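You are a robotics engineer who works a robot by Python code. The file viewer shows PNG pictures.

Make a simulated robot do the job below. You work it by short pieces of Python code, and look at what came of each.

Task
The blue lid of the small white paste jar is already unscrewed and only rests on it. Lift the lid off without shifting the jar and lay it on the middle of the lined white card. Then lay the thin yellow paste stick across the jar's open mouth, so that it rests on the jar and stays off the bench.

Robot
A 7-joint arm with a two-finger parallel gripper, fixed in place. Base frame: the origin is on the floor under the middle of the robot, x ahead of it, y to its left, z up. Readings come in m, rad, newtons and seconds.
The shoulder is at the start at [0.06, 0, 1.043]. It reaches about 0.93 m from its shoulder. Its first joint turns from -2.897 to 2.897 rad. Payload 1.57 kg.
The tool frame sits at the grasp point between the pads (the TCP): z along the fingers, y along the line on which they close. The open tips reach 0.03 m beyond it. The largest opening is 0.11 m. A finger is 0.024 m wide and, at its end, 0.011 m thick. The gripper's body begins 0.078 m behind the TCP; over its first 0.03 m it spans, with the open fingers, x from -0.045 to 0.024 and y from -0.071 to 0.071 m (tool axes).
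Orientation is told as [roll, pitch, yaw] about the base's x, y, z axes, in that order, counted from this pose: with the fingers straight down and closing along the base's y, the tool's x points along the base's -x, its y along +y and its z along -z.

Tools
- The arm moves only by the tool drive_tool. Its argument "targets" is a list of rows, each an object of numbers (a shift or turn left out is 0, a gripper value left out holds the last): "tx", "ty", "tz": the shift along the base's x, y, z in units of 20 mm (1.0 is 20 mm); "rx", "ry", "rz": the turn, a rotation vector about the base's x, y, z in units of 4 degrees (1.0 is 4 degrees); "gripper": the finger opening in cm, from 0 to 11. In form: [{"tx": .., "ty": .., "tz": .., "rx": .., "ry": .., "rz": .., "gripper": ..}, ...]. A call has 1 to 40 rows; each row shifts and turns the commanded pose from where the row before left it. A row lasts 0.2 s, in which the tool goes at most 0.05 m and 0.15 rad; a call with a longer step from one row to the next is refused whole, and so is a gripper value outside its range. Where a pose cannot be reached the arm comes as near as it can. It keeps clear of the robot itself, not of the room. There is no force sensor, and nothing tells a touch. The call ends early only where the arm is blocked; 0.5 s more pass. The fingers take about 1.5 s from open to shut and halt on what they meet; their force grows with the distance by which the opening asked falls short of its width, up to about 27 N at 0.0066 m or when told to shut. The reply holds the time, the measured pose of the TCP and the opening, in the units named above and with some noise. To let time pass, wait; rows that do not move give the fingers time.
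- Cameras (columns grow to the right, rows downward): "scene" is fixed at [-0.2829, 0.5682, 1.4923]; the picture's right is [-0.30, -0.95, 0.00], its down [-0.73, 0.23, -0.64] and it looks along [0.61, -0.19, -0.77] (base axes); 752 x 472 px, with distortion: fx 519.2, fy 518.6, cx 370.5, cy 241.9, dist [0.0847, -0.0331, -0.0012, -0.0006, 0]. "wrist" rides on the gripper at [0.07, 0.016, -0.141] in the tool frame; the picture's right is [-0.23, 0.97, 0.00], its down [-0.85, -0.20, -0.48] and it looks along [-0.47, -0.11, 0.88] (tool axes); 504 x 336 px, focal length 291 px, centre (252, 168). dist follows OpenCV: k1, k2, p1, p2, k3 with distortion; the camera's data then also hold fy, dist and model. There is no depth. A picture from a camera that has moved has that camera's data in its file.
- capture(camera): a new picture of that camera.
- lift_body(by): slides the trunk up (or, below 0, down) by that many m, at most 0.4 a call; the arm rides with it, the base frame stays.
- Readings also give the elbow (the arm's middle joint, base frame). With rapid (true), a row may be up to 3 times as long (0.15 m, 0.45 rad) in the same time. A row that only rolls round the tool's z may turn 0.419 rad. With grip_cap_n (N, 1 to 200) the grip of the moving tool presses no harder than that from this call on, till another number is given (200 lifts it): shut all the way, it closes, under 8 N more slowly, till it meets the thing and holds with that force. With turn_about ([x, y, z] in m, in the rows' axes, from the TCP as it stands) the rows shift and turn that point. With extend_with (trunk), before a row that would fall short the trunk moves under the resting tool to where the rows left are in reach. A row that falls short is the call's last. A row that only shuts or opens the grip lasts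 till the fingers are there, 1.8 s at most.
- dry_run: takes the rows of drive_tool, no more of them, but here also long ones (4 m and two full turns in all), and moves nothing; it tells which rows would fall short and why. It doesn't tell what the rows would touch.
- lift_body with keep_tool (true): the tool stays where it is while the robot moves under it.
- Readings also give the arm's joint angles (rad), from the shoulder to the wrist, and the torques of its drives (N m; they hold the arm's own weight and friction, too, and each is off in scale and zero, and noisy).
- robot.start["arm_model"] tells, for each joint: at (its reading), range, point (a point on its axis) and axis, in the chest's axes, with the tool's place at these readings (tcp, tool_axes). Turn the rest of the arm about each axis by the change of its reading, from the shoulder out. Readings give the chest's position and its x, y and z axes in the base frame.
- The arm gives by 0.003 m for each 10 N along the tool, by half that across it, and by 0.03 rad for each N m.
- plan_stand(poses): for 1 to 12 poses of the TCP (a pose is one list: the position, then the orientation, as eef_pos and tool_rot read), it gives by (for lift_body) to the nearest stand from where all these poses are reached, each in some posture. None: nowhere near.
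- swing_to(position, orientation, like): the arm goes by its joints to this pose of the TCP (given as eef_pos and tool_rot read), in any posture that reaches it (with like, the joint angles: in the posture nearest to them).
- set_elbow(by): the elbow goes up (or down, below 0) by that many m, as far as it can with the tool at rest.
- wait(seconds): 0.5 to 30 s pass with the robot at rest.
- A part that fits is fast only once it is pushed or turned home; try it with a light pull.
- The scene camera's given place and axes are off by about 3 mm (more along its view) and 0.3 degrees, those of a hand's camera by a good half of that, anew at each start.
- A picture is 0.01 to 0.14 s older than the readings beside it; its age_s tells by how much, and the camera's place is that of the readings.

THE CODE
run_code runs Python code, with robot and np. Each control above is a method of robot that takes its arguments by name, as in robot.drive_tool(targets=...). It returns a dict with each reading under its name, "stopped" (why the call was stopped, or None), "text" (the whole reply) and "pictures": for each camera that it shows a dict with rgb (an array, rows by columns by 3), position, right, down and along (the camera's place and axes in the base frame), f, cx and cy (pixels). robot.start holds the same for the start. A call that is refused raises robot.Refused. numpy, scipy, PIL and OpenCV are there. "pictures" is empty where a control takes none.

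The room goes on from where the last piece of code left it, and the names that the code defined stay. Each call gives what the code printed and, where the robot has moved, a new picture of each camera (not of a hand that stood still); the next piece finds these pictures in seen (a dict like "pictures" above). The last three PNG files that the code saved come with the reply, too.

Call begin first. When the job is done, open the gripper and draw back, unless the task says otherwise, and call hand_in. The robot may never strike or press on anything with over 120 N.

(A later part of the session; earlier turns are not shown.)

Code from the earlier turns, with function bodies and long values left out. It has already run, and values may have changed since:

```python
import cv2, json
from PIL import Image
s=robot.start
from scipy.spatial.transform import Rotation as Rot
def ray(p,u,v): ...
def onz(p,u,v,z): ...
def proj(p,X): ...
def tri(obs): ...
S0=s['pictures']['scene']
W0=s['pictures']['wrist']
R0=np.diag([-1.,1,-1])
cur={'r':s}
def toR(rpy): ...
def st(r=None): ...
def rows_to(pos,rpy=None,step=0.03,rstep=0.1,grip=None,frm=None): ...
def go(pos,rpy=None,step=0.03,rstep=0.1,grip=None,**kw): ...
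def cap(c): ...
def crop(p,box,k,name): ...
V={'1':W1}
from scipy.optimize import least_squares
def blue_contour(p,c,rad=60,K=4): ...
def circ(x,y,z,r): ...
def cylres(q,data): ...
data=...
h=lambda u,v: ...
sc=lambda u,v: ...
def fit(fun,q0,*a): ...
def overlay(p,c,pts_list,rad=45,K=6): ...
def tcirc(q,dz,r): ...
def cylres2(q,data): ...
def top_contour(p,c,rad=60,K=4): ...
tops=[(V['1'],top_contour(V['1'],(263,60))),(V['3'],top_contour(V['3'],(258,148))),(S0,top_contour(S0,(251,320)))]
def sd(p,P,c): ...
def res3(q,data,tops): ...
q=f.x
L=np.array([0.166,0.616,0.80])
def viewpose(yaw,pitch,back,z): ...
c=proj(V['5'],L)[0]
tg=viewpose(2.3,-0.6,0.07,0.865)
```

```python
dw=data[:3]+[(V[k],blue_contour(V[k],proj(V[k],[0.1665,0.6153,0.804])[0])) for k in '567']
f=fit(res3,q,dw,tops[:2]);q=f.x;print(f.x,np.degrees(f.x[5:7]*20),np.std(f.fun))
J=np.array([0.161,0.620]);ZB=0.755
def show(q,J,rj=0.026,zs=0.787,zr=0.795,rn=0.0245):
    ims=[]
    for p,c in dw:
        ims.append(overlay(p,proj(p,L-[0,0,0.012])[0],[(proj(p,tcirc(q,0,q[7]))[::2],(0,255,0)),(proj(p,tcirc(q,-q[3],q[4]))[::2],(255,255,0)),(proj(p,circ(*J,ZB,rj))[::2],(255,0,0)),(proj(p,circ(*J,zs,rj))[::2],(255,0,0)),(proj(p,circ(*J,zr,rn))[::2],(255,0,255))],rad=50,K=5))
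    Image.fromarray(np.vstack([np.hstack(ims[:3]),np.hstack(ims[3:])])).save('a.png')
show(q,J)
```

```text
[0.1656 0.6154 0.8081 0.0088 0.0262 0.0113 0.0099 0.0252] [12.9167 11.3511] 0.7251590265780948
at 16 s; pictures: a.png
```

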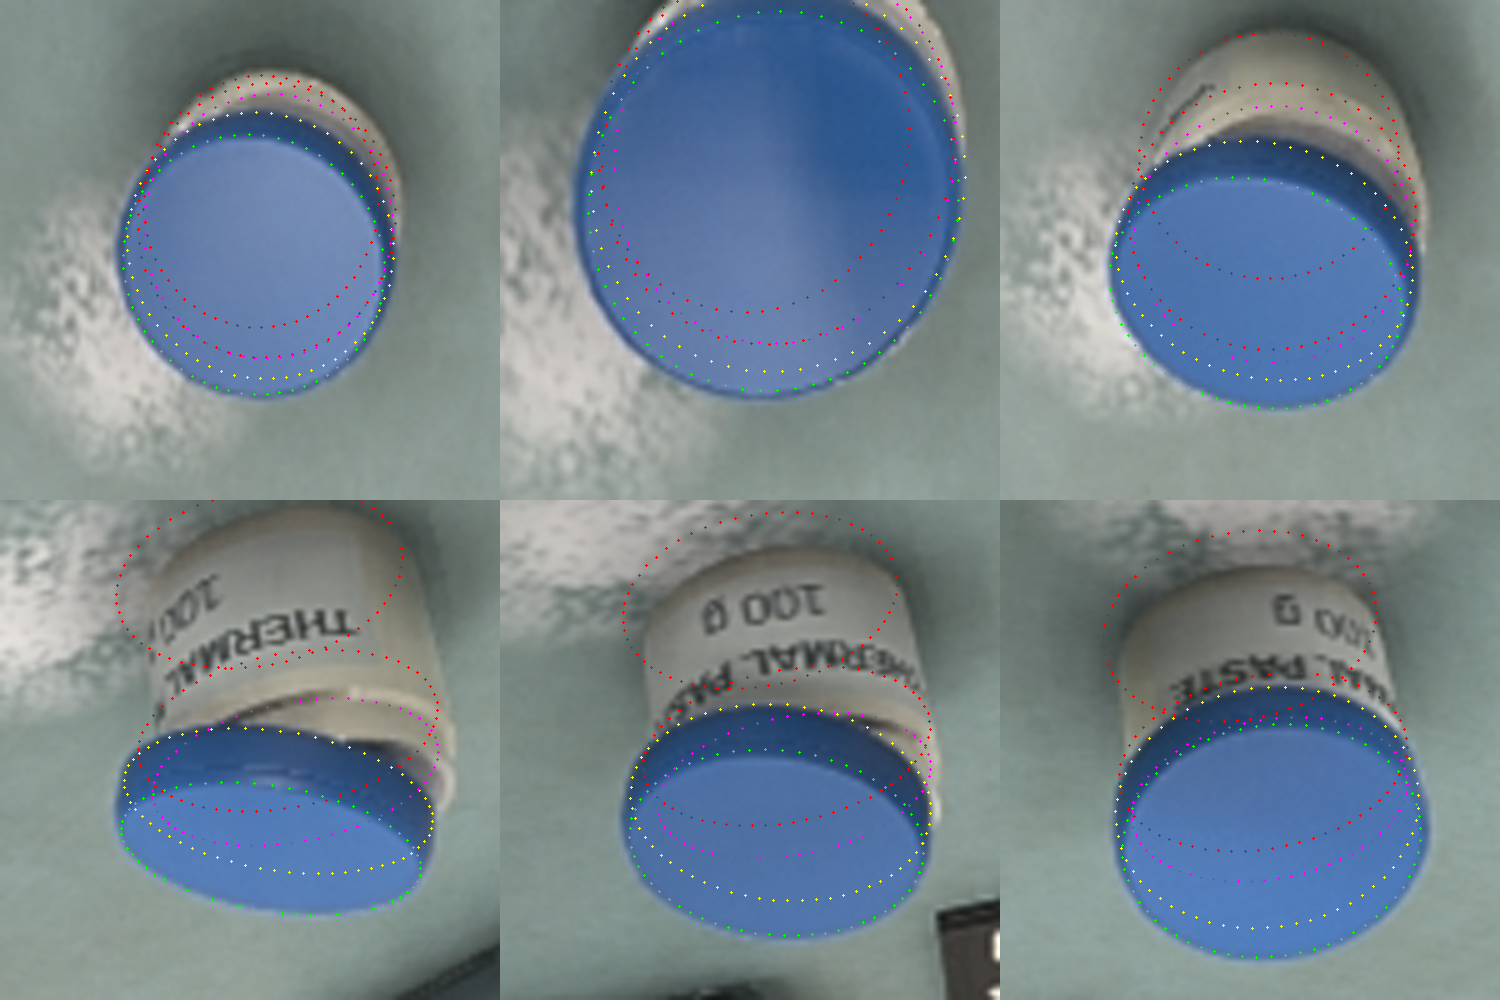

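```python
# rectify each wrist view onto the bench plane and compare
def rect(p,z,x0=-0.06,x1=0.34,y0=0.46,y1=0.74,res=0.0005):
    xs=np.arange(x0,x1,res);ys=np.arange(y0,y1,res)
    X,Y=np.meshgrid(xs,ys)
    P=np.stack([X.ravel(),Y.ravel(),np.full(X.size,z)],1)
    uv=proj(p,P).astype(np.float32)
    bad=((P-p['position'])@p['along'])<0.02
    uv[bad]=-10
    return cv2.remap(p['rgb'],uv[:,0].reshape(X.shape),uv[:,1].reshape(X.shape),cv2.INTER_CUBIC)
ims=[rect(V[k],0.758,0.10,0.26,0.53,0.66,0.00033) for k in '123567']
Image.fromarray(np.vstack([np.hstack(ims[:3]),np.hstack(ims[3:])])).save('a.png')
crop(V['7'],(0,0,504,168),3,'b.png')
crop(V['6'],(0,0,504,200),3,'c.png')
```

```text
at 16 s; pictures: a.png, b.png, c.png
```

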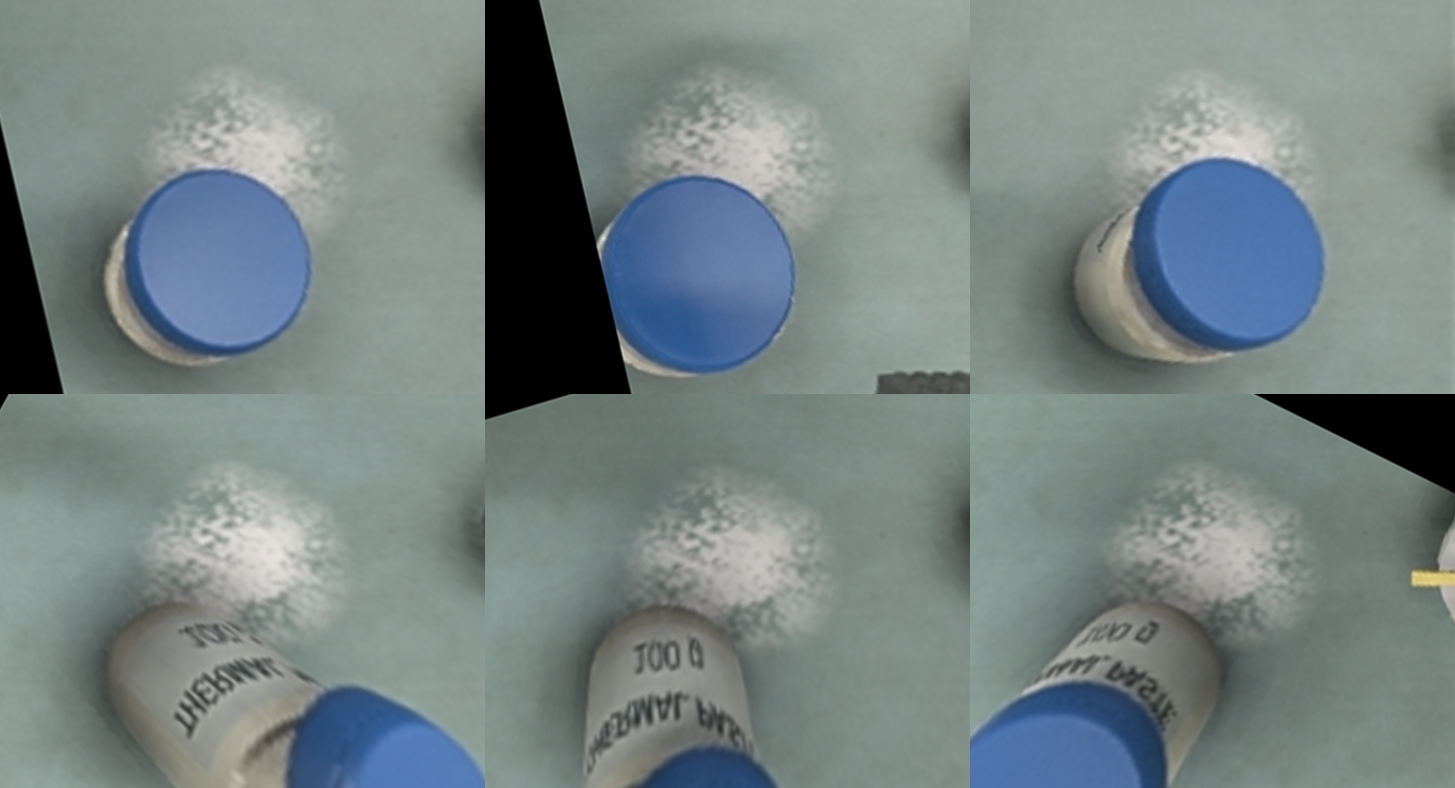

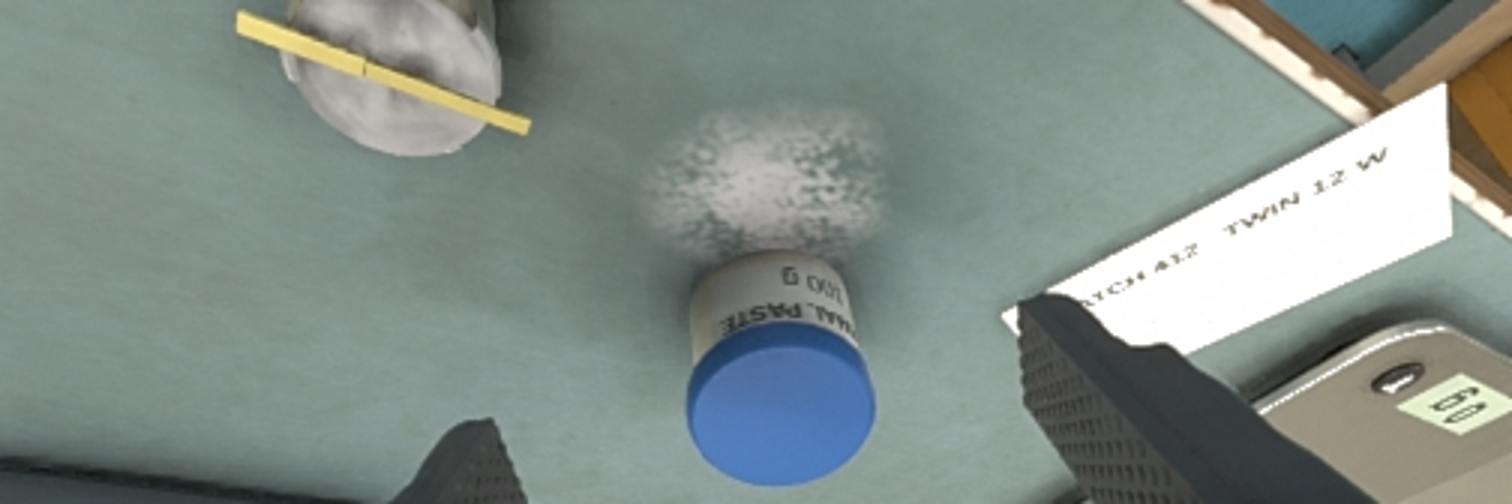

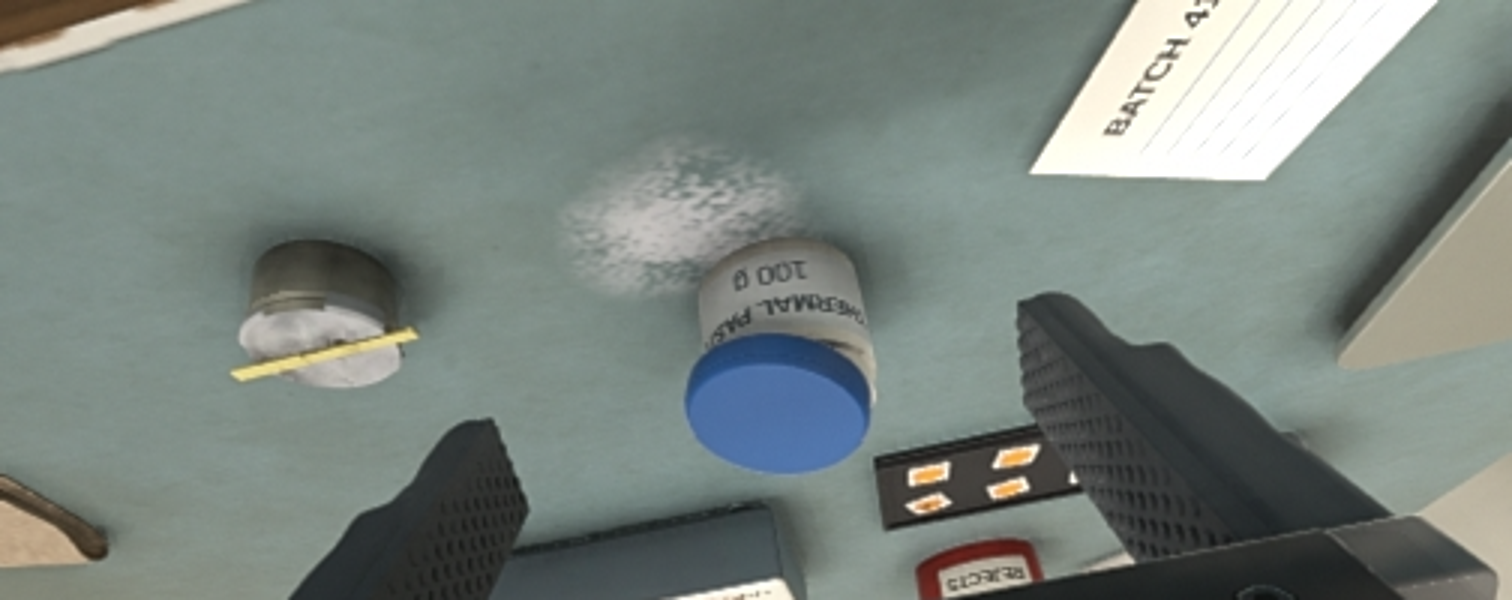

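```python
t3=lambda u,v:(u/3-1/3,v/3-1/3)
obs={ 'cA':[('4',*h(564,268)),('3',*h(424,102)),('6',*t3(1030,173)),('7',*t3(1002,316)),('S',*sc(363,637))],
 'cB':[('4',*h(329,237)),('3',*h(124,59)),('7',*t3(1446,83)),('S',*sc(704,655))],
 'cC':[('4',*h(330,85)),('7',*t3(1452,235)),('S',*sc(689,863))],
 'cD':[('4',*h(592,123)),('6',*t3(1266,180)),('S',*sc(327,843))],
 's1':[('1',*h(483,286)),('2',*h(516,303)),('6',*t3(416,334)),('7',*t3(529,127)),('S',*sc(328,238))],
 's2':[('1',*h(503,359)),('2',*h(538,395)),('6',*t3(234,377)),('7',*t3(238,23)),('S',*sc(306,144))]}
V['S']=S0
# texture patch
res=0.00033
def g(k): return cv2.cvtColor(rect(V[k],0.758,0.14,0.23,0.54,0.61,res),cv2.COLOR_RGB2GRAY).astype(np.float32)
ref=g('2');ref-=cv2.GaussianBlur(ref,(0,0),8)
a0,a1,b0,b1=60,135,55,150
obs['p']=[]
for k in '123567':
    im=g(k);im-=cv2.GaussianBlur(im,(0,0),8)
    m=cv2.matchTemplate(im,ref[a0:a1-15,b0:b1],cv2.TM_CCOEFF_NORMED);_,mx,_,l=cv2.minMaxLoc(m)
    P=[0.14+(l[0]+(b1-b0)/2)*res,0.54+(l[1]+(a1-15-a0)/2)*res,0.758];print(k,mx,np.array(P))
    obs['p'].append((k,*proj(V[k],P)[0]))
def corr(p,d):
    Rm=np.stack([p['right'],p['down'],p['along']],1)
    p2=dict(p);p2['position']=np.array(p['position'])+Rm@d[:3]
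    R2=Rm@Rot.from_rotvec(d[3:]).as_matrix()
    p2['right'],p2['down'],p2['along']=R2.T
    return p2
names=list(obs);keys=list('1234567')
def cams(x):
    C={k:corr(corr(V[k],x[:6]),x[12+6*i:18+6*i]) for i,k in enumerate(keys)};C['S']=corr(S0,x[6:12]);return C
N0=12+6*len(keys)
def ba(x):
    C=cams(x);P=x[N0:].reshape(-1,3);r=[]
    for n,X in zip(names,P):
        for k,u,v in obs[n]: r+=list((proj(C[k],X)[0]-[u,v])/0.4)
    r+=list(x[:3]/0.002)+list(x[3:6]/0.003)+list(x[6:9]/0.003)+list(x[9:12]/0.005)
    for i in range(len(keys)): r+=list(x[12+6*i:15+6*i]/0.0004)+list(x[15+6*i:18+6*i]/0.0015)
    r+=list((P[:4,2]-P[6,2]-0.0005)/0.0005)
    return np.array(r)
x0=np.concatenate([np.zeros(N0)]+[tri([(V[k],u,v) for k,u,v in obs[n]])[0] for n in names])
fb=least_squares(ba,x0,x_scale=0.001);xb=fb.x
print(xb[:6],xb[6:12]);print(dict(zip(names,xb[N0:].reshape(-1,3))));print(np.std(fb.fun),np.abs(fb.fun).max())
cov=np.linalg.inv(fb.jac.T@fb.jac);print(np.sqrt(np.diag(cov))[:12],np.sqrt(np.diag(cov))[N0:])
```

```text
1 0.9701884388923645 [0.1735 0.5707 0.758 ]
2 0.9999998807907104 [0.1738 0.5697 0.758 ]
3 0.8432621955871582 [0.1735 0.5717 0.758 ]
5 0.9696749448776245 [0.1738 0.5714 0.758 ]
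6 0.9747263789176941 [0.1742 0.5727 0.758 ]
7 0.9731776714324951 [0.1725 0.5714 0.758 ]
[ 0.0006 -0.0004 -0.0002 -0.0004 -0.0016 -0.0038] [-0.0005 -0.0003 -0.0021  0.0014 -0.0002  0.0014]
{'cA': array([0.0832, 0.5941, 0.7599]), 'cB': array([0.0376, 0.4748, 0.7598]), 'cC': array([-0.0335,  0.5024,  0.7596]), 'cD': array([0.0119, 0.6211, 0.7599]), 's1': array([0.2521, 0.5721, 0.7825]), 's2': array([0.3046, 0.5722, 0.7829]), 'p': array([0.1734, 0.5705, 0.759 ])}
0.52119177072229 1.5847666106500924
[0.0007 0.0011 0.001  0.0023 0.0021 0.0019 0.0024 0.0024 0.0023 0.0029
 0.0027 0.0029] [0.0006 0.0005 0.0013 0.0008 0.0006 0.0013 0.0009 0.0007 0.0013 0.0007
 0.0006 0.0013 0.0006 0.0005 0.0013 0.0006 0.0006 0.0014 0.0005 0.0004
 0.0013]
at 16 s; pictures: none, as the robot has not moved
```

```python
C=cams(xb);HE=xb[:6].copy();SE=xb[6:12].copy()
ks='123567'
dw=[(C[k],c) for k,(p,c) in zip(ks,dw)]
tw=[(C['1'],tops[0][1]),(C['3'],tops[1][1]),(C['5'],top_contour(V['5'],proj(V['5'],q[:3])[0])),(C['6'],top_contour(V['6'],proj(V['6'],q[:3])[0]))]
f=fit(res3,q,dw,tw[:3]);q=f.x;print(f.x,np.degrees(f.x[5:7]*20),np.std(f.fun))
ZB=0.7595
show(q,[0.1602,0.6205],rj=0.026,zs=0.794,zr=0.803,rn=0.024)
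```

```text
[0.1656 0.6152 0.808  0.0089 0.0264 0.0111 0.0099 0.0252] [12.6894 11.3453] 0.3353744465220952
at 16 s; pictures: a.png
```

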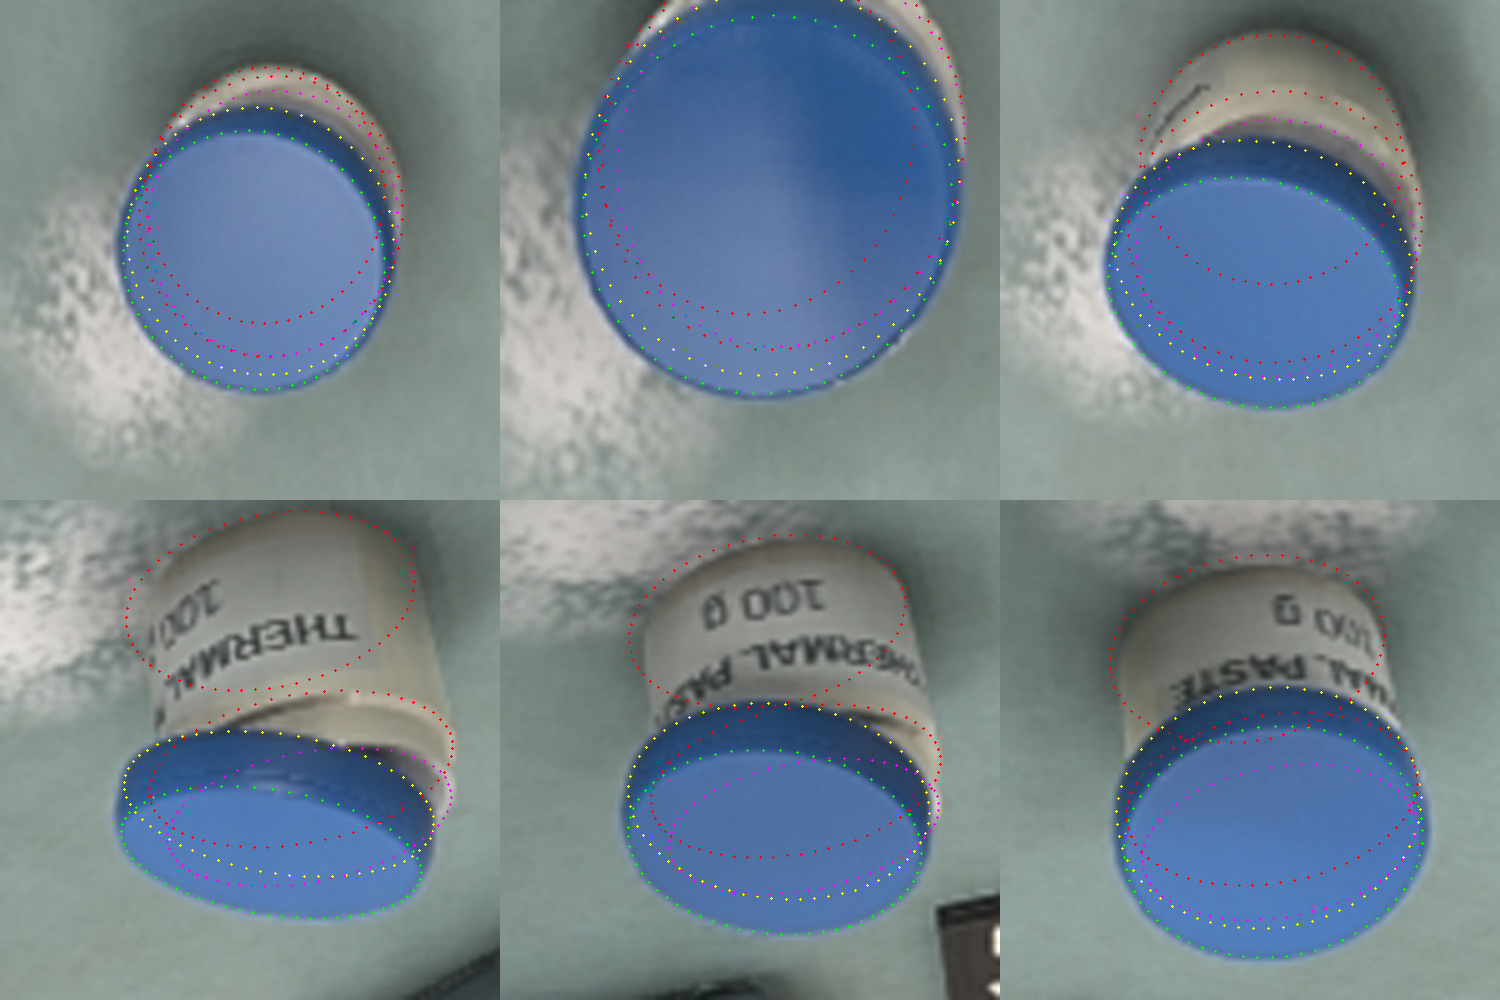

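```python
qL=q.copy()
RL=Rot.from_rotvec([qL[5]*20,qL[6]*20,0]).as_matrix();nL=RL[:,2]
ax=np.array([qL[5],qL[6],0]);ax/=np.linalg.norm(ax);tilt=np.arccos(nL[2])
yawA=np.arctan2(ax[1],ax[0])
print(nL,ax,np.degrees(tilt),np.degrees(yawA))
for rpy in ([0,tilt,yawA-np.pi/2],[0,-tilt,yawA+np.pi/2]):
    print(rpy,toR(rpy)[:,2],toR(rpy)[:,1])
    print(robot.dry_run(targets=rows_to(qL[:3]+nL*0.022,rpy))['text'])
def wcap():
    r=robot.capture(camera='wrist');p=corr(r['pictures']['wrist'],HE)
    if 'eef_pos' in r: cur['r']=r
    p['tcp']=np.array(cur['r']['eef_pos']);p['R']=toR(cur['r']['tool_rot']);p['w']=cur['r']['gripper_width']
    return p
def scap(): return corr(cap('scene'),SE)
p=wcap();print(robot.capture(camera='wrist').keys())
def fing(p,w=None):
    w=p['w'] if w is None else w
    P=[]
    for sy in (-1,1):
        for x in np.linspace(-0.012,0.012,13): P.append([x,sy*w/2,0.03])
        for z in np.linspace(0,0.03,7):
            for x in (-0.012,0.012): P.append([x,sy*w/2,z])
        for y in np.linspace(0,0.011,5): P.append([0.012,sy*(w/2+y),0.03])
    return np.array(P)@p['R'].T+p['tcp']
uv=proj(p,fing(p))
Image.fromarray(np.hstack([overlay(p,(150,175),[(uv,(255,0,0))],rad=60),overlay(p,(370,135),[(uv,(255,0,0))],rad=60)])).save('a.png')
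```

```text
[ 0.1951 -0.2182  0.9562] [0.7455 0.6665 0.    ] 17.021636349769746 41.7992296549201
[0, np.float64(0.2970835983806312), np.float64(-0.8412621445192876)] [-0.1951  0.2182 -0.9562] [0.7455 0.6665 0.    ]
would fall short: row 28, 29, 30, 31, 32 (row 28: joint 4, 7 at its end (1 is at the shoulder); short by 0.002 m and 0.052 rad; another posture of the arm reaches the last pose; with extend_with the robot looks for a place from which the rows are in reach)
[0, np.float64(-0.2970835983806312), np.float64(2.3003305090705055)] [-0.1951  0.2182 -0.9562] [-0.7455 -0.6665 -0.    ]
every row is in reach
dict_keys(['stopped', 'text', 'taken', 'pictures'])
at 16 s; pictures: scene, wrist, a.png
```

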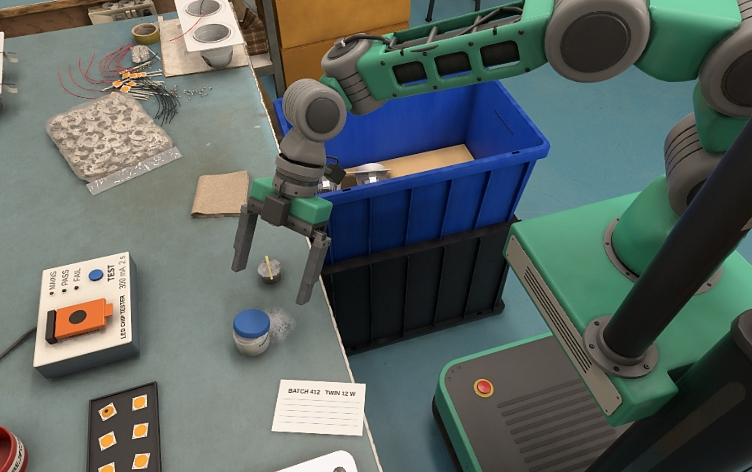

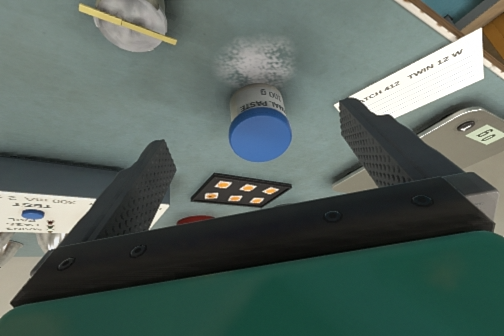

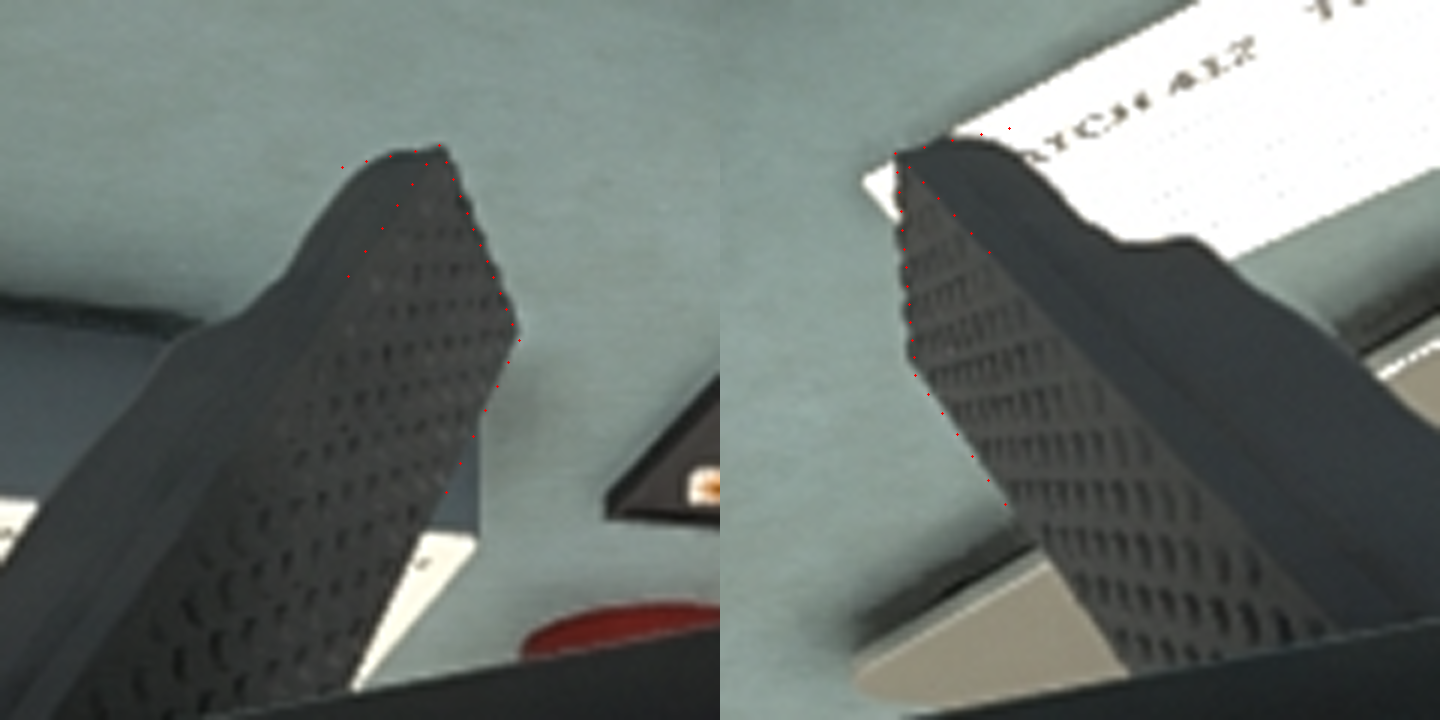

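```python
rpyG=[0,-tilt,yawA+np.pi/2]
G=qL[:3]+nL*0.0215
def settle(t=0.5):
    cur['r']=robot.wait(seconds=t);return cur['r']
def fine(pos,rpy,tol=0.0005,n=3,**kw):
    for i in range(n):
        settle()
        e=np.array(pos)-cur['r']['eef_pos'];er=Rot.from_matrix(toR(rpy)@toR(cur['r']['tool_rot']).T).as_rotvec()
        if np.linalg.norm(e)<tol and np.linalg.norm(er)<0.005: break
        go(pos,rpy,**kw)
    settle();st()
go(G+nL*0.045,rpyG,step=0.015,grip=7.5)
go(G+nL*0.025,rpyG,step=0.01)
fine(G+nL*0.025,rpyG);print(G+nL*0.025)
p=wcap();V['8']=p
def lidov(p,q=None):
    q=qL if q is None else q
    return overlay(p,proj(p,q[:3])[0],[(proj(p,tcirc(q,0,q[7]))[::2],(0,255,0)),(proj(p,tcirc(q,-q[3],q[4]))[::2],(255,255,0)),(proj(p,fing(p)),(255,0,0))],rad=90,K=5)
Image.fromarray(lidov(p)).save('a.png')
```

```text
t 17.1 pos [0.1763, 0.6002, 0.8723] rot [0.001, -0.299, 2.295] w 0.0748 stopped None q [-1.213, 0.398, 0.873, 0.663, -0.511, 1.009, -0.621] elbow [0.14, 0.2075, 1.1981]
t 18.2 pos [0.1759, 0.6071, 0.852] rot [0.004, -0.297, 2.303] w 0.0748 stopped None q [-1.218, 0.45, 0.867, 0.641, -0.492, 0.986, -0.648] elbow [0.1408, 0.2143, 1.1851]
t 19.1 pos [0.1752, 0.6054, 0.8521] rot [0.003, -0.297, 2.303] w 0.0748 stopped None q [-1.22, 0.436, 0.876, 0.649, -0.489, 0.983, -0.649] elbow [0.1376, 0.2142, 1.1895]
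t 20.3 pos [0.1737, 0.605, 0.8526] rot [-0.003, -0.291, 2.297] w 0.0748 stopped None q [-1.227, 0.426, 0.885, 0.653, -0.469, 0.981, -0.653] elbow [0.1354, 0.2088, 1.1889]
t 21.5 pos [0.1757, 0.6049, 0.8532] rot [-0.004, -0.303, 2.306] w 0.0748 stopped None q [-1.22, 0.421, 0.888, 0.658, -0.482, 0.969, -0.66] elbow [0.139, 0.2132, 1.1915]
t 22.0 pos [0.1756, 0.6048, 0.8533] rot [-0.004, -0.303, 2.306] w 0.0748 stopped None q [-1.22, 0.421, 0.888, 0.658, -0.482, 0.97, -0.66] elbow [0.139, 0.2132, 1.1915]
[0.1746 0.605  0.8524]
at 22 s; pictures: scene, wrist, a.png
```

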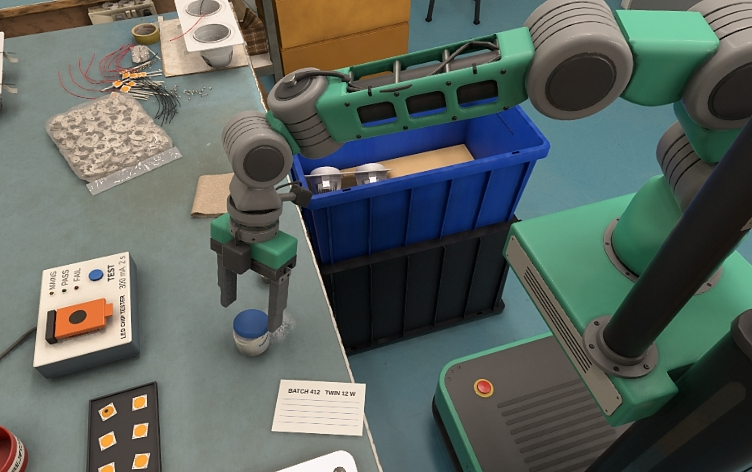

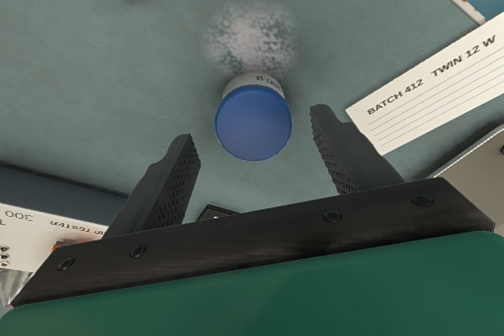

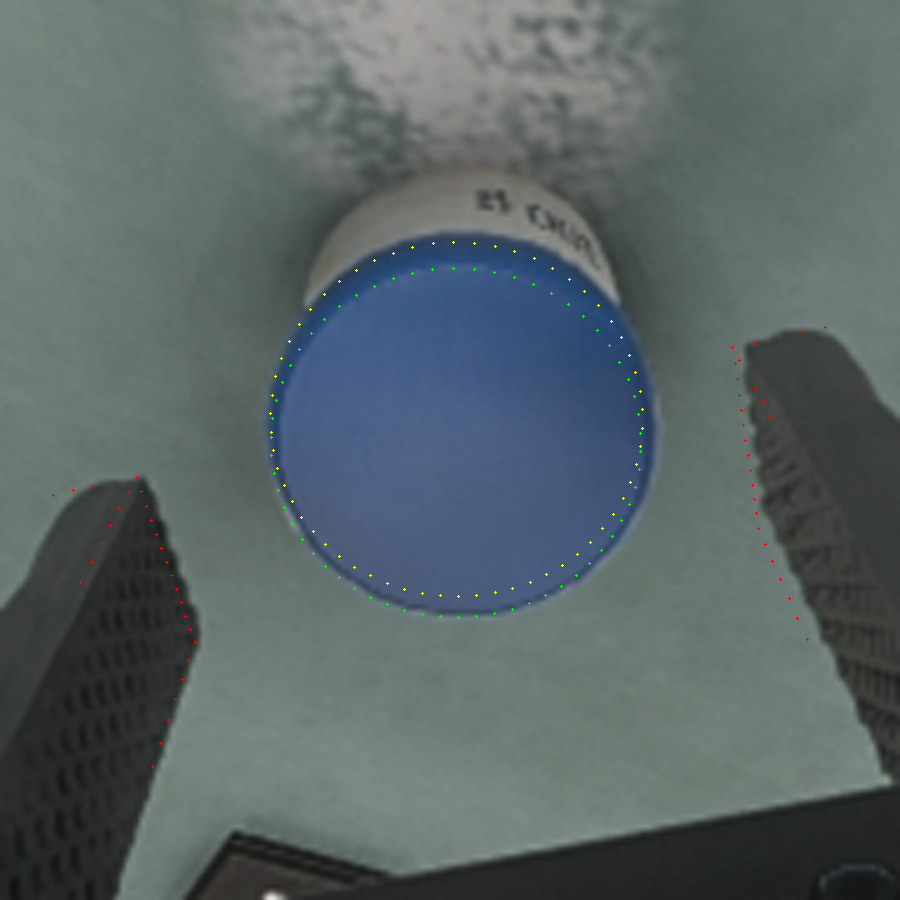

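```python
for i in range(4):
    settle();p=wcap()
    print(p['R'].T@(p['position']-p['tcp']),p['R'].T@p['right'],p['R'].T@p['along'],p['w'],cur['r']['eef_pos'],cur['r']['tool_rot'])
print(robot.capture(camera='wrist')['text'])
print(R0.T@(W0['position']-np.array(s['eef_pos'])))
def toolcam(p):
    # camera in the tool frame
    t=dict(p);t['position']=p['R'].T@(p['position']-p['tcp'])
    for k in ('right','down','along'): t[k]=p['R'].T@p[k]
    return t
def lidfit(p,c=None):
    c=blue_contour(p,proj(p,qL[:3])[0] if c is None else c,rad=75)
    def r(d):
        qq=qL.copy();qq[:3]+=d
        return np.append(res3(qq,[(p,c)],[]),d/0.01)
    f=fit(r,np.zeros(3));return qL[:3]+f.x,np.std(f.fun)
X,e=lidfit(p);print(X,e,p['R'].T@(X-p['tcp']))
```

```text
[ 0.069   0.0175 -0.1395] [-0.2222  0.975   0.0042] [-0.4669 -0.1102  0.8775] 0.0748 [0.1756, 0.6048, 0.8533] [-0.004, -0.303, 2.306]
[ 0.069   0.0175 -0.1395] [-0.2222  0.975   0.0042] [-0.4669 -0.1102  0.8775] 0.0748 [0.1756, 0.6048, 0.8533] [-0.004, -0.303, 2.306]
[ 0.069   0.0175 -0.1395] [-0.2222  0.975   0.0042] [-0.4668 -0.1101  0.8775] 0.0748 [0.1756, 0.6048, 0.8533] [-0.004, -0.303, 2.306]
[ 0.069   0.0175 -0.1395] [-0.2221  0.9751  0.0042] [-0.4668 -0.1101  0.8775] 0.0748 [0.1756, 0.6048, 0.8533] [-0.004, -0.303, 2.306]
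taken
[ 0.0705  0.0186 -0.1419]
[0.1651 0.6139 0.8075] 0.2866080260073337 [0.0005 0.0019 0.0478]
at 24 s; pictures: scene, wrist
```

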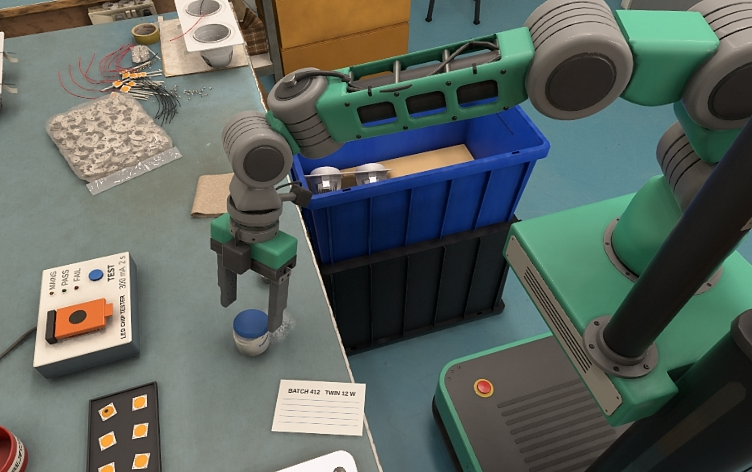

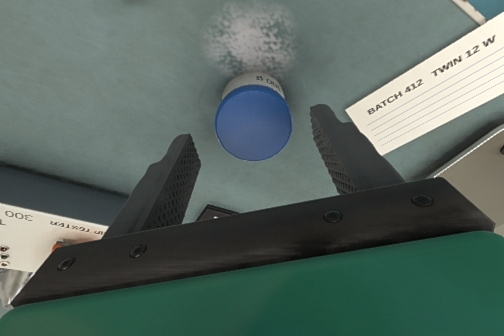

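```python
Image.fromarray(np.hstack([overlay(p,(190,150),[],rad=30,K=12),overlay(p,(318,120),[],rad=30,K=12)])).save('a.png')
rd={'1':([0.1899,0.5993,0.9602],[-0.002,-0.001,0]),'2':([0.2098,0.576,0.885],[0,-0.001,0]),'3':([0.131,0.6184,0.8912],[-0.002,-0.002,0]),'4':([0.0308,0.57,0.9182],[0.006,0.004,-0.002]),'5':([0.1145,0.5599,0.851],[-0.006,-0.698,0.795]),'6':([0.1649,0.5346,0.8602],[-0.003,-0.694,1.569]),'7':([0.2136,0.5625,0.8656],[0.001,-0.599,2.302])}
for k,(a,b) in rd.items():
    Rm=toR(b)
    print(k,Rm.T@(V[k]['position']-a),Rm.T@V[k]['right'],Rm.T@V[k]['along'],'| BA',Rm.T@(C[k]['position']-a),Rm.T@C[k]['right'],Rm.T@C[k]['along'])
```

```text
1 [ 0.0707  0.0174 -0.1403] [-0.2274  0.9738 -0.0001] [-0.467  -0.109   0.8775] | BA [ 0.0709  0.0181 -0.1403] [-0.225   0.9743  0.0031] [-0.4673 -0.1108  0.8771]
2 [ 0.0699  0.0167 -0.1404] [-0.2277  0.9738  0.0026] [-0.4639 -0.1108  0.8789] | BA [ 0.0701  0.0177 -0.1405] [-0.2246  0.9745  0.0046] [-0.4642 -0.1111  0.8787]
3 [ 0.0704  0.0187 -0.1412] [-0.2266  0.974   0.0001] [-0.4652 -0.1082  0.8786] | BA [ 0.0708  0.019  -0.1415] [-0.2255  0.9742  0.0052] [-0.4651 -0.1122  0.8781]
4 [ 0.0716  0.0173 -0.142 ] [-0.2272  0.9738 -0.0032] [-0.4674 -0.1062  0.8776] | BA [ 0.0718  0.0182 -0.1419] [-0.2242  0.9745 -0.0008] [-0.4675 -0.1069  0.8775]
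5 [ 0.07    0.0187 -0.1405] [-0.2277  0.9737 -0.0013] [-0.466  -0.1078  0.8783] | BA [ 0.0702  0.0192 -0.1405] [-0.2253  0.9743  0.0025] [-0.4664 -0.1102  0.8777]
6 [ 0.0684  0.0162 -0.1392] [-0.2269  0.9739 -0.0009] [-0.4672 -0.1081  0.8775] | BA [ 0.069   0.0171 -0.1391] [-0.2243  0.9745  0.0018] [-0.4662 -0.109   0.878 ]
7 [ 0.0687  0.0158 -0.1394] [-0.2274  0.9738  0.0008] [-0.4661 -0.1096  0.8779] | BA [ 0.0689  0.0164 -0.1392] [-0.2243  0.9745  0.005 ] [-0.4658 -0.1117  0.8778]
at 24 s; pictures: a.png
```

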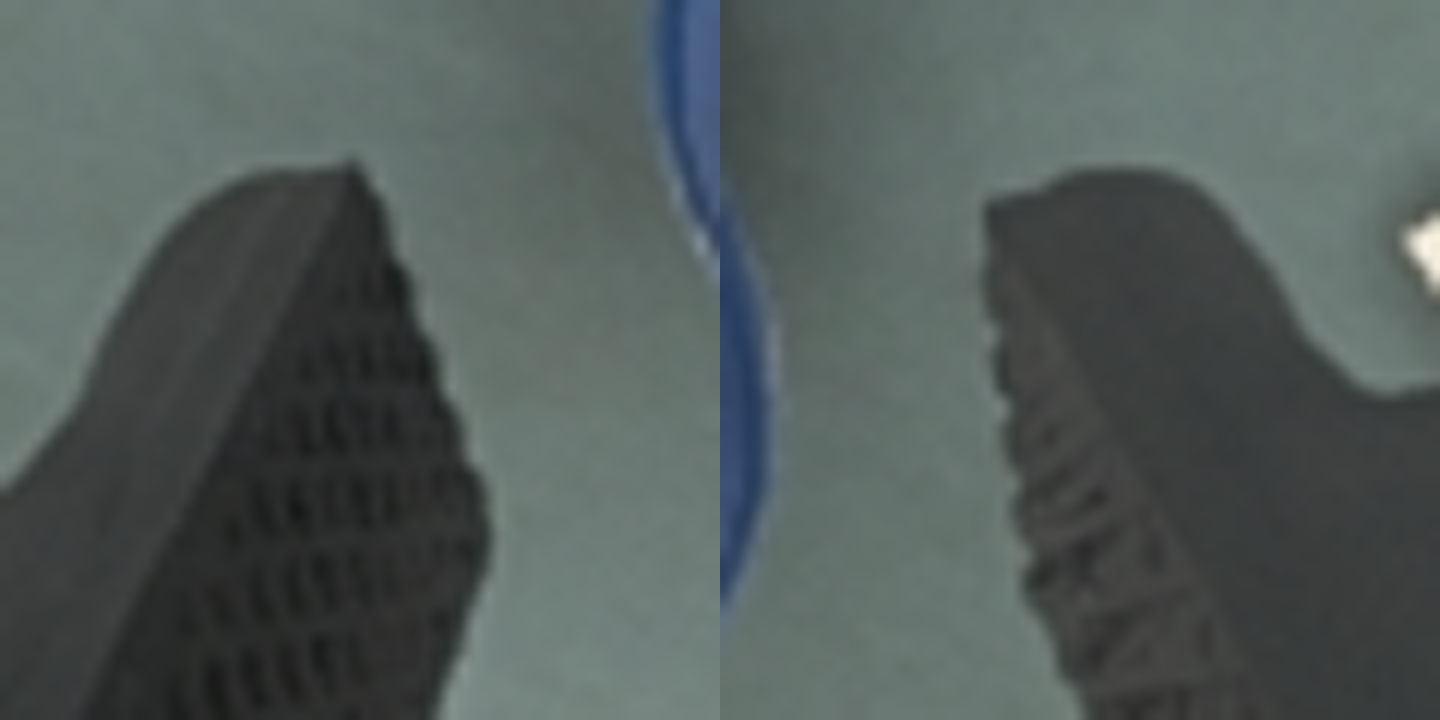

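```python
TC0=dict(position=np.array([0.07,0.0172,-0.1405]),f=290.7,cx=252.,cy=168.)
al=np.array([-0.4661,-0.1106,0.878]);al/=np.linalg.norm(al);rt=np.array([-0.2246,0.9745,0.003]);rt-=al*(rt@al);rt/=np.linalg.norm(rt)
TC0.update(right=rt,along=al,down=np.cross(al,rt))
fo=[(0.1101,1,-1,163.3,139.0),(0.1101,-1,-1,175.8,170.3),(0.1101,1,1,338.8,100.3),(0.1101,-1,1,341.3,134.8),(0.0748,1,-1,188.8,132.7),(0.0748,-1,-1,200.5,165.3),(0.0748,1,1,309.4,106.6),(0.0748,-1,1,313,139.9)]
def fr(x):
    t=corr(TC0,x[:6]);r=[]
    for w,sx,sy,u,v in fo: r+=list((proj(t,[sx*(0.012+x[6]),sy*(w/2+x[7]),0.03+x[8]])[0]-[u,v])/0.4)
    return np.array(r+list(x[:3]/0.0012)+list(x[3:6]/0.002)+list(x[6:]/0.0005))
ff=least_squares(fr,np.zeros(9),x_scale=0.001);print(ff.x,ff.fun)
TC=corr(TC0,ff.x[:6]);print(TC)
def truetool(p):
    Rc=np.stack([p['right'],p['down'],p['along']],1);Rt=np.stack([TC['right'],TC['down'],TC['along']],1)
    Rm=Rc@Rt.T;return p['position']-Rm@TC['position'],Rm
def wcap():
    p=corr(robot.capture(camera='wrist')['pictures']['wrist'],HE)
    p['tcp'],p['R']=truetool(p);p['w']=cur['r']['gripper_width'];return p
p=wcap();X,e=lidfit(p);print(p['tcp'],X,e,p['R'].T@(X-p['tcp']))
```

```text
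[-0.0004  0.0011 -0.0001 -0.0004 -0.      0.0022 -0.0005  0.0004  0.0001] [-0.9197 -0.0265 -0.6422 -1.3754 -0.9693 -0.7849  0.7986  0.7076  1.1583
  1.0922  0.114  -1.923  -1.356  -0.1124  1.847   2.5071 -0.3462  0.927
 -0.0569 -0.2105 -0.0151  1.1212 -1.0141  0.8909  0.2063]
{'position': array([ 0.0692,  0.0166, -0.1411]), 'f': 290.7, 'cx': 252.0, 'cy': 168.0, 'right': array([-0.2267,  0.974 ,  0.0024]), 'along': array([-0.4664, -0.1107,  0.8776]), 'down': array([-0.855 , -0.1979, -0.4793])}
[0.1744 0.6046 0.8519] [0.1651 0.6139 0.8076] 0.28812795483528353 [0.0007 0.0009 0.0462]
at 24 s; pictures: none, as the robot has not moved
```

```python
def rel(d,rv=(0,0,0),step=0.006,rstep=0.06,grip=None,**kw):
    d=np.array(d,float);rv=np.array(rv,float)
    n=int(max(1,np.ceil(np.linalg.norm(d)/step),np.ceil(np.linalg.norm(rv)/rstep)))
    row=dict(zip(['tx','ty','tz'],(d/n/0.02).tolist()));row.update(zip(['rx','ry','rz'],(np.degrees(rv)/n/4).tolist()))
    if grip is not None: row['gripper']=grip
    for i in range(0,n,40):
        cur['r']=robot.drive_tool(targets=[row]*min(40,n-i),**kw)
    stp=cur['r']['stopped']
    if stp: print('STOPPED',stp)
    settle();st()
rel(p['R']@[0.0007,0.0009,0.0235],grip=6.6)
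p=wcap();X,e=lidfit(p);print(p['tcp'],X,e,p['R'].T@(X-p['tcp']),p['R'].T@nL)
qq=qL.copy();qq[:3]=X
Image.fromarray(lidov(p,qq)).save('a.png')
S=scap();crop(S,(200,270,310,370),8,'b.png')
```

```text
t 25.7 pos [0.1705, 0.6089, 0.8303] rot [-0.004, -0.303, 2.306] w 0.066 stopped None q [-1.234, 0.459, 0.897, 0.646, -0.454, 0.935, -0.679] elbow [0.1347, 0.217, 1.1815]
[0.1709 0.6081 0.8296] [0.1655 0.6143 0.8066] 4.5173940375289225 [-0.001   0.      0.0245] [-0.0058 -0.0062 -1.    ]
at 26 s; pictures: scene, wrist, a.png, b.png
```

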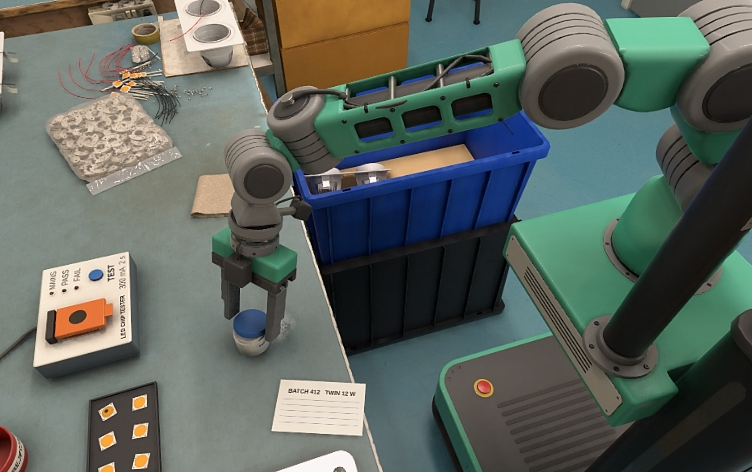

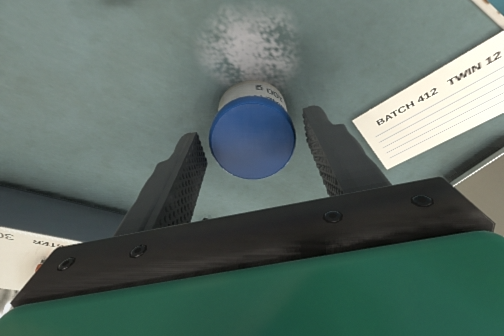

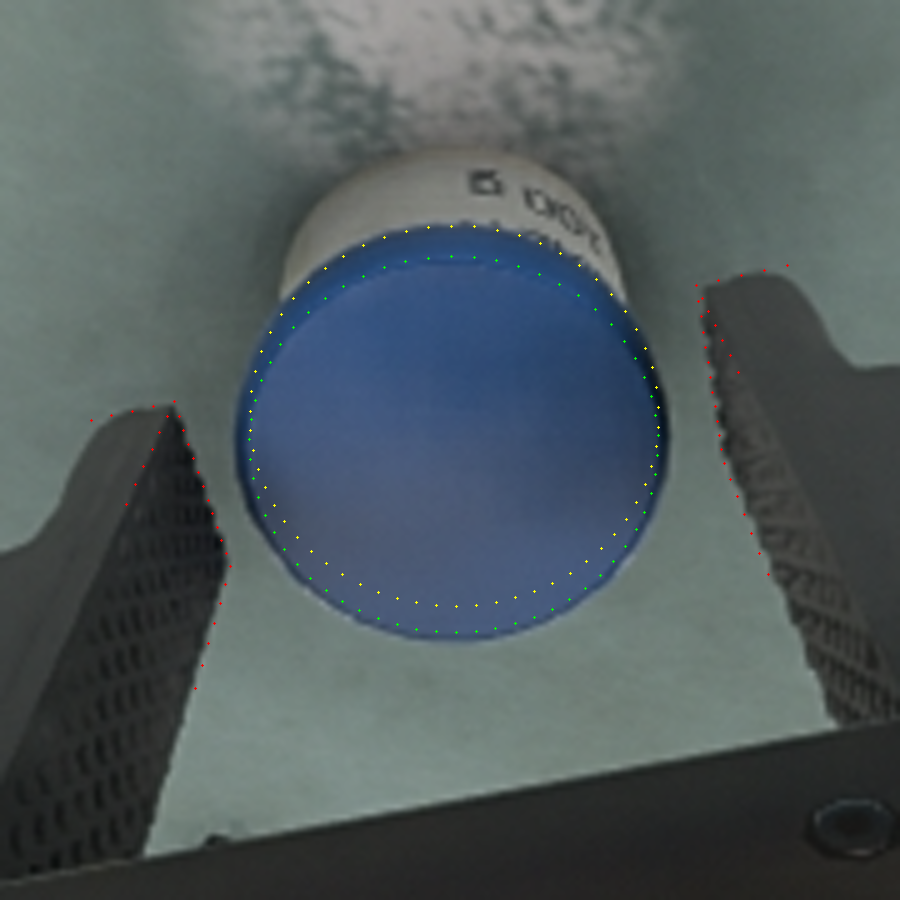

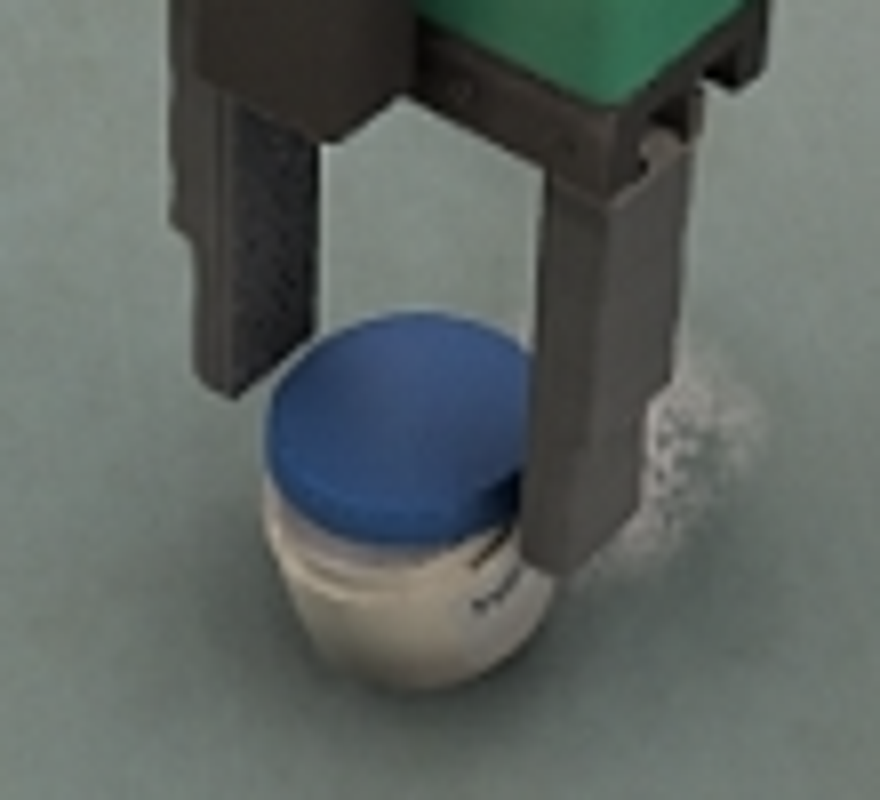

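```python
def blue_contour(p,c,rad=60,K=4,thr=0.17):
    u,v=int(c[0]),int(c[1]);x0=max(0,u-rad);y0=max(0,v-rad)
    im=p['rgb'][y0:v+rad,x0:u+rad].astype(np.float32)
    im=cv2.resize(im,None,fx=K,fy=K,interpolation=cv2.INTER_CUBIC)
    f=(im[...,2]-0.5*(im[...,0]+im[...,1]))/(im.sum(2)/3+20)
    m=(f>thr).astype(np.uint8)
    n,l,stt,_=cv2.connectedComponentsWithStats(m)
    k=l[(v-y0)*K,(u-x0)*K]
    cs,_=cv2.findContours((l==k).astype(np.uint8),cv2.RETR_EXTERNAL,cv2.CHAIN_APPROX_NONE)
    c=max(cs,key=len)[:,0].astype(float)
    c=(c+0.5)/K-0.5+[x0,y0]
    return c[c[:,1]>1][::6]
X,e=lidfit(p);print(p['tcp'],X,e,p['R'].T@(X-p['tcp']))
print('model',p['R'].T@(qL[:3]-p['tcp']))
ft=np.array([[sx*0.012,sy*0.0264,0.03] for sx in(-1,1) for sy in (-1,1)])@p['R'].T+p['tcp'];print(ft,np.linalg.norm(ft[:,:2]-[0.1602,0.6205],axis=1))
```

```text
[0.1709 0.6081 0.8296] [0.1669 0.6127 0.8095] 0.3090401768163072 [0.0002 0.     0.0211]
model [-0.002  -0.0006  0.0233]
[[0.1769 0.6411 0.8048]
 [0.1378 0.6056 0.8044]
 [0.1923 0.6242 0.7977]
 [0.1533 0.5887 0.7972]] [0.0265 0.0269 0.0324 0.0326]
at 26 s; pictures: none, as the robot has not moved
```

```python
cur['r']=robot.drive_tool(targets=[{'gripper':5.8}]);st()
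cur['r']=robot.drive_tool(targets=[{'gripper':0}],grip_cap_n=7);st()
settle(1.0);st()
p=wcap();Image.fromarray(lidov(p)).save('a.png')
S=scap();crop(S,(200,270,310,370),8,'b.png')
```

```text
t 26.5 pos [0.1704, 0.6087, 0.8301] rot [-0.004, -0.303, 2.306] w 0.0579 stopped None q [-1.234, 0.459, 0.897, 0.646, -0.454, 0.935, -0.679] elbow [0.1347, 0.217, 1.1815]
t 27.7 pos [0.1703, 0.609, 0.8301] rot [-0.004, -0.301, 2.306] w 0.0527 stopped None q [-1.234, 0.461, 0.895, 0.646, -0.454, 0.935, -0.679] elbow [0.1347, 0.217, 1.1815]
t 28.7 pos [0.1703, 0.6089, 0.8302] rot [-0.004, -0.301, 2.306] w 0.0527 stopped None q [-1.234, 0.461, 0.895, 0.646, -0.454, 0.935, -0.679] elbow [0.1347, 0.217, 1.1815]
at 29 s; pictures: scene, wrist, a.png, b.png
```

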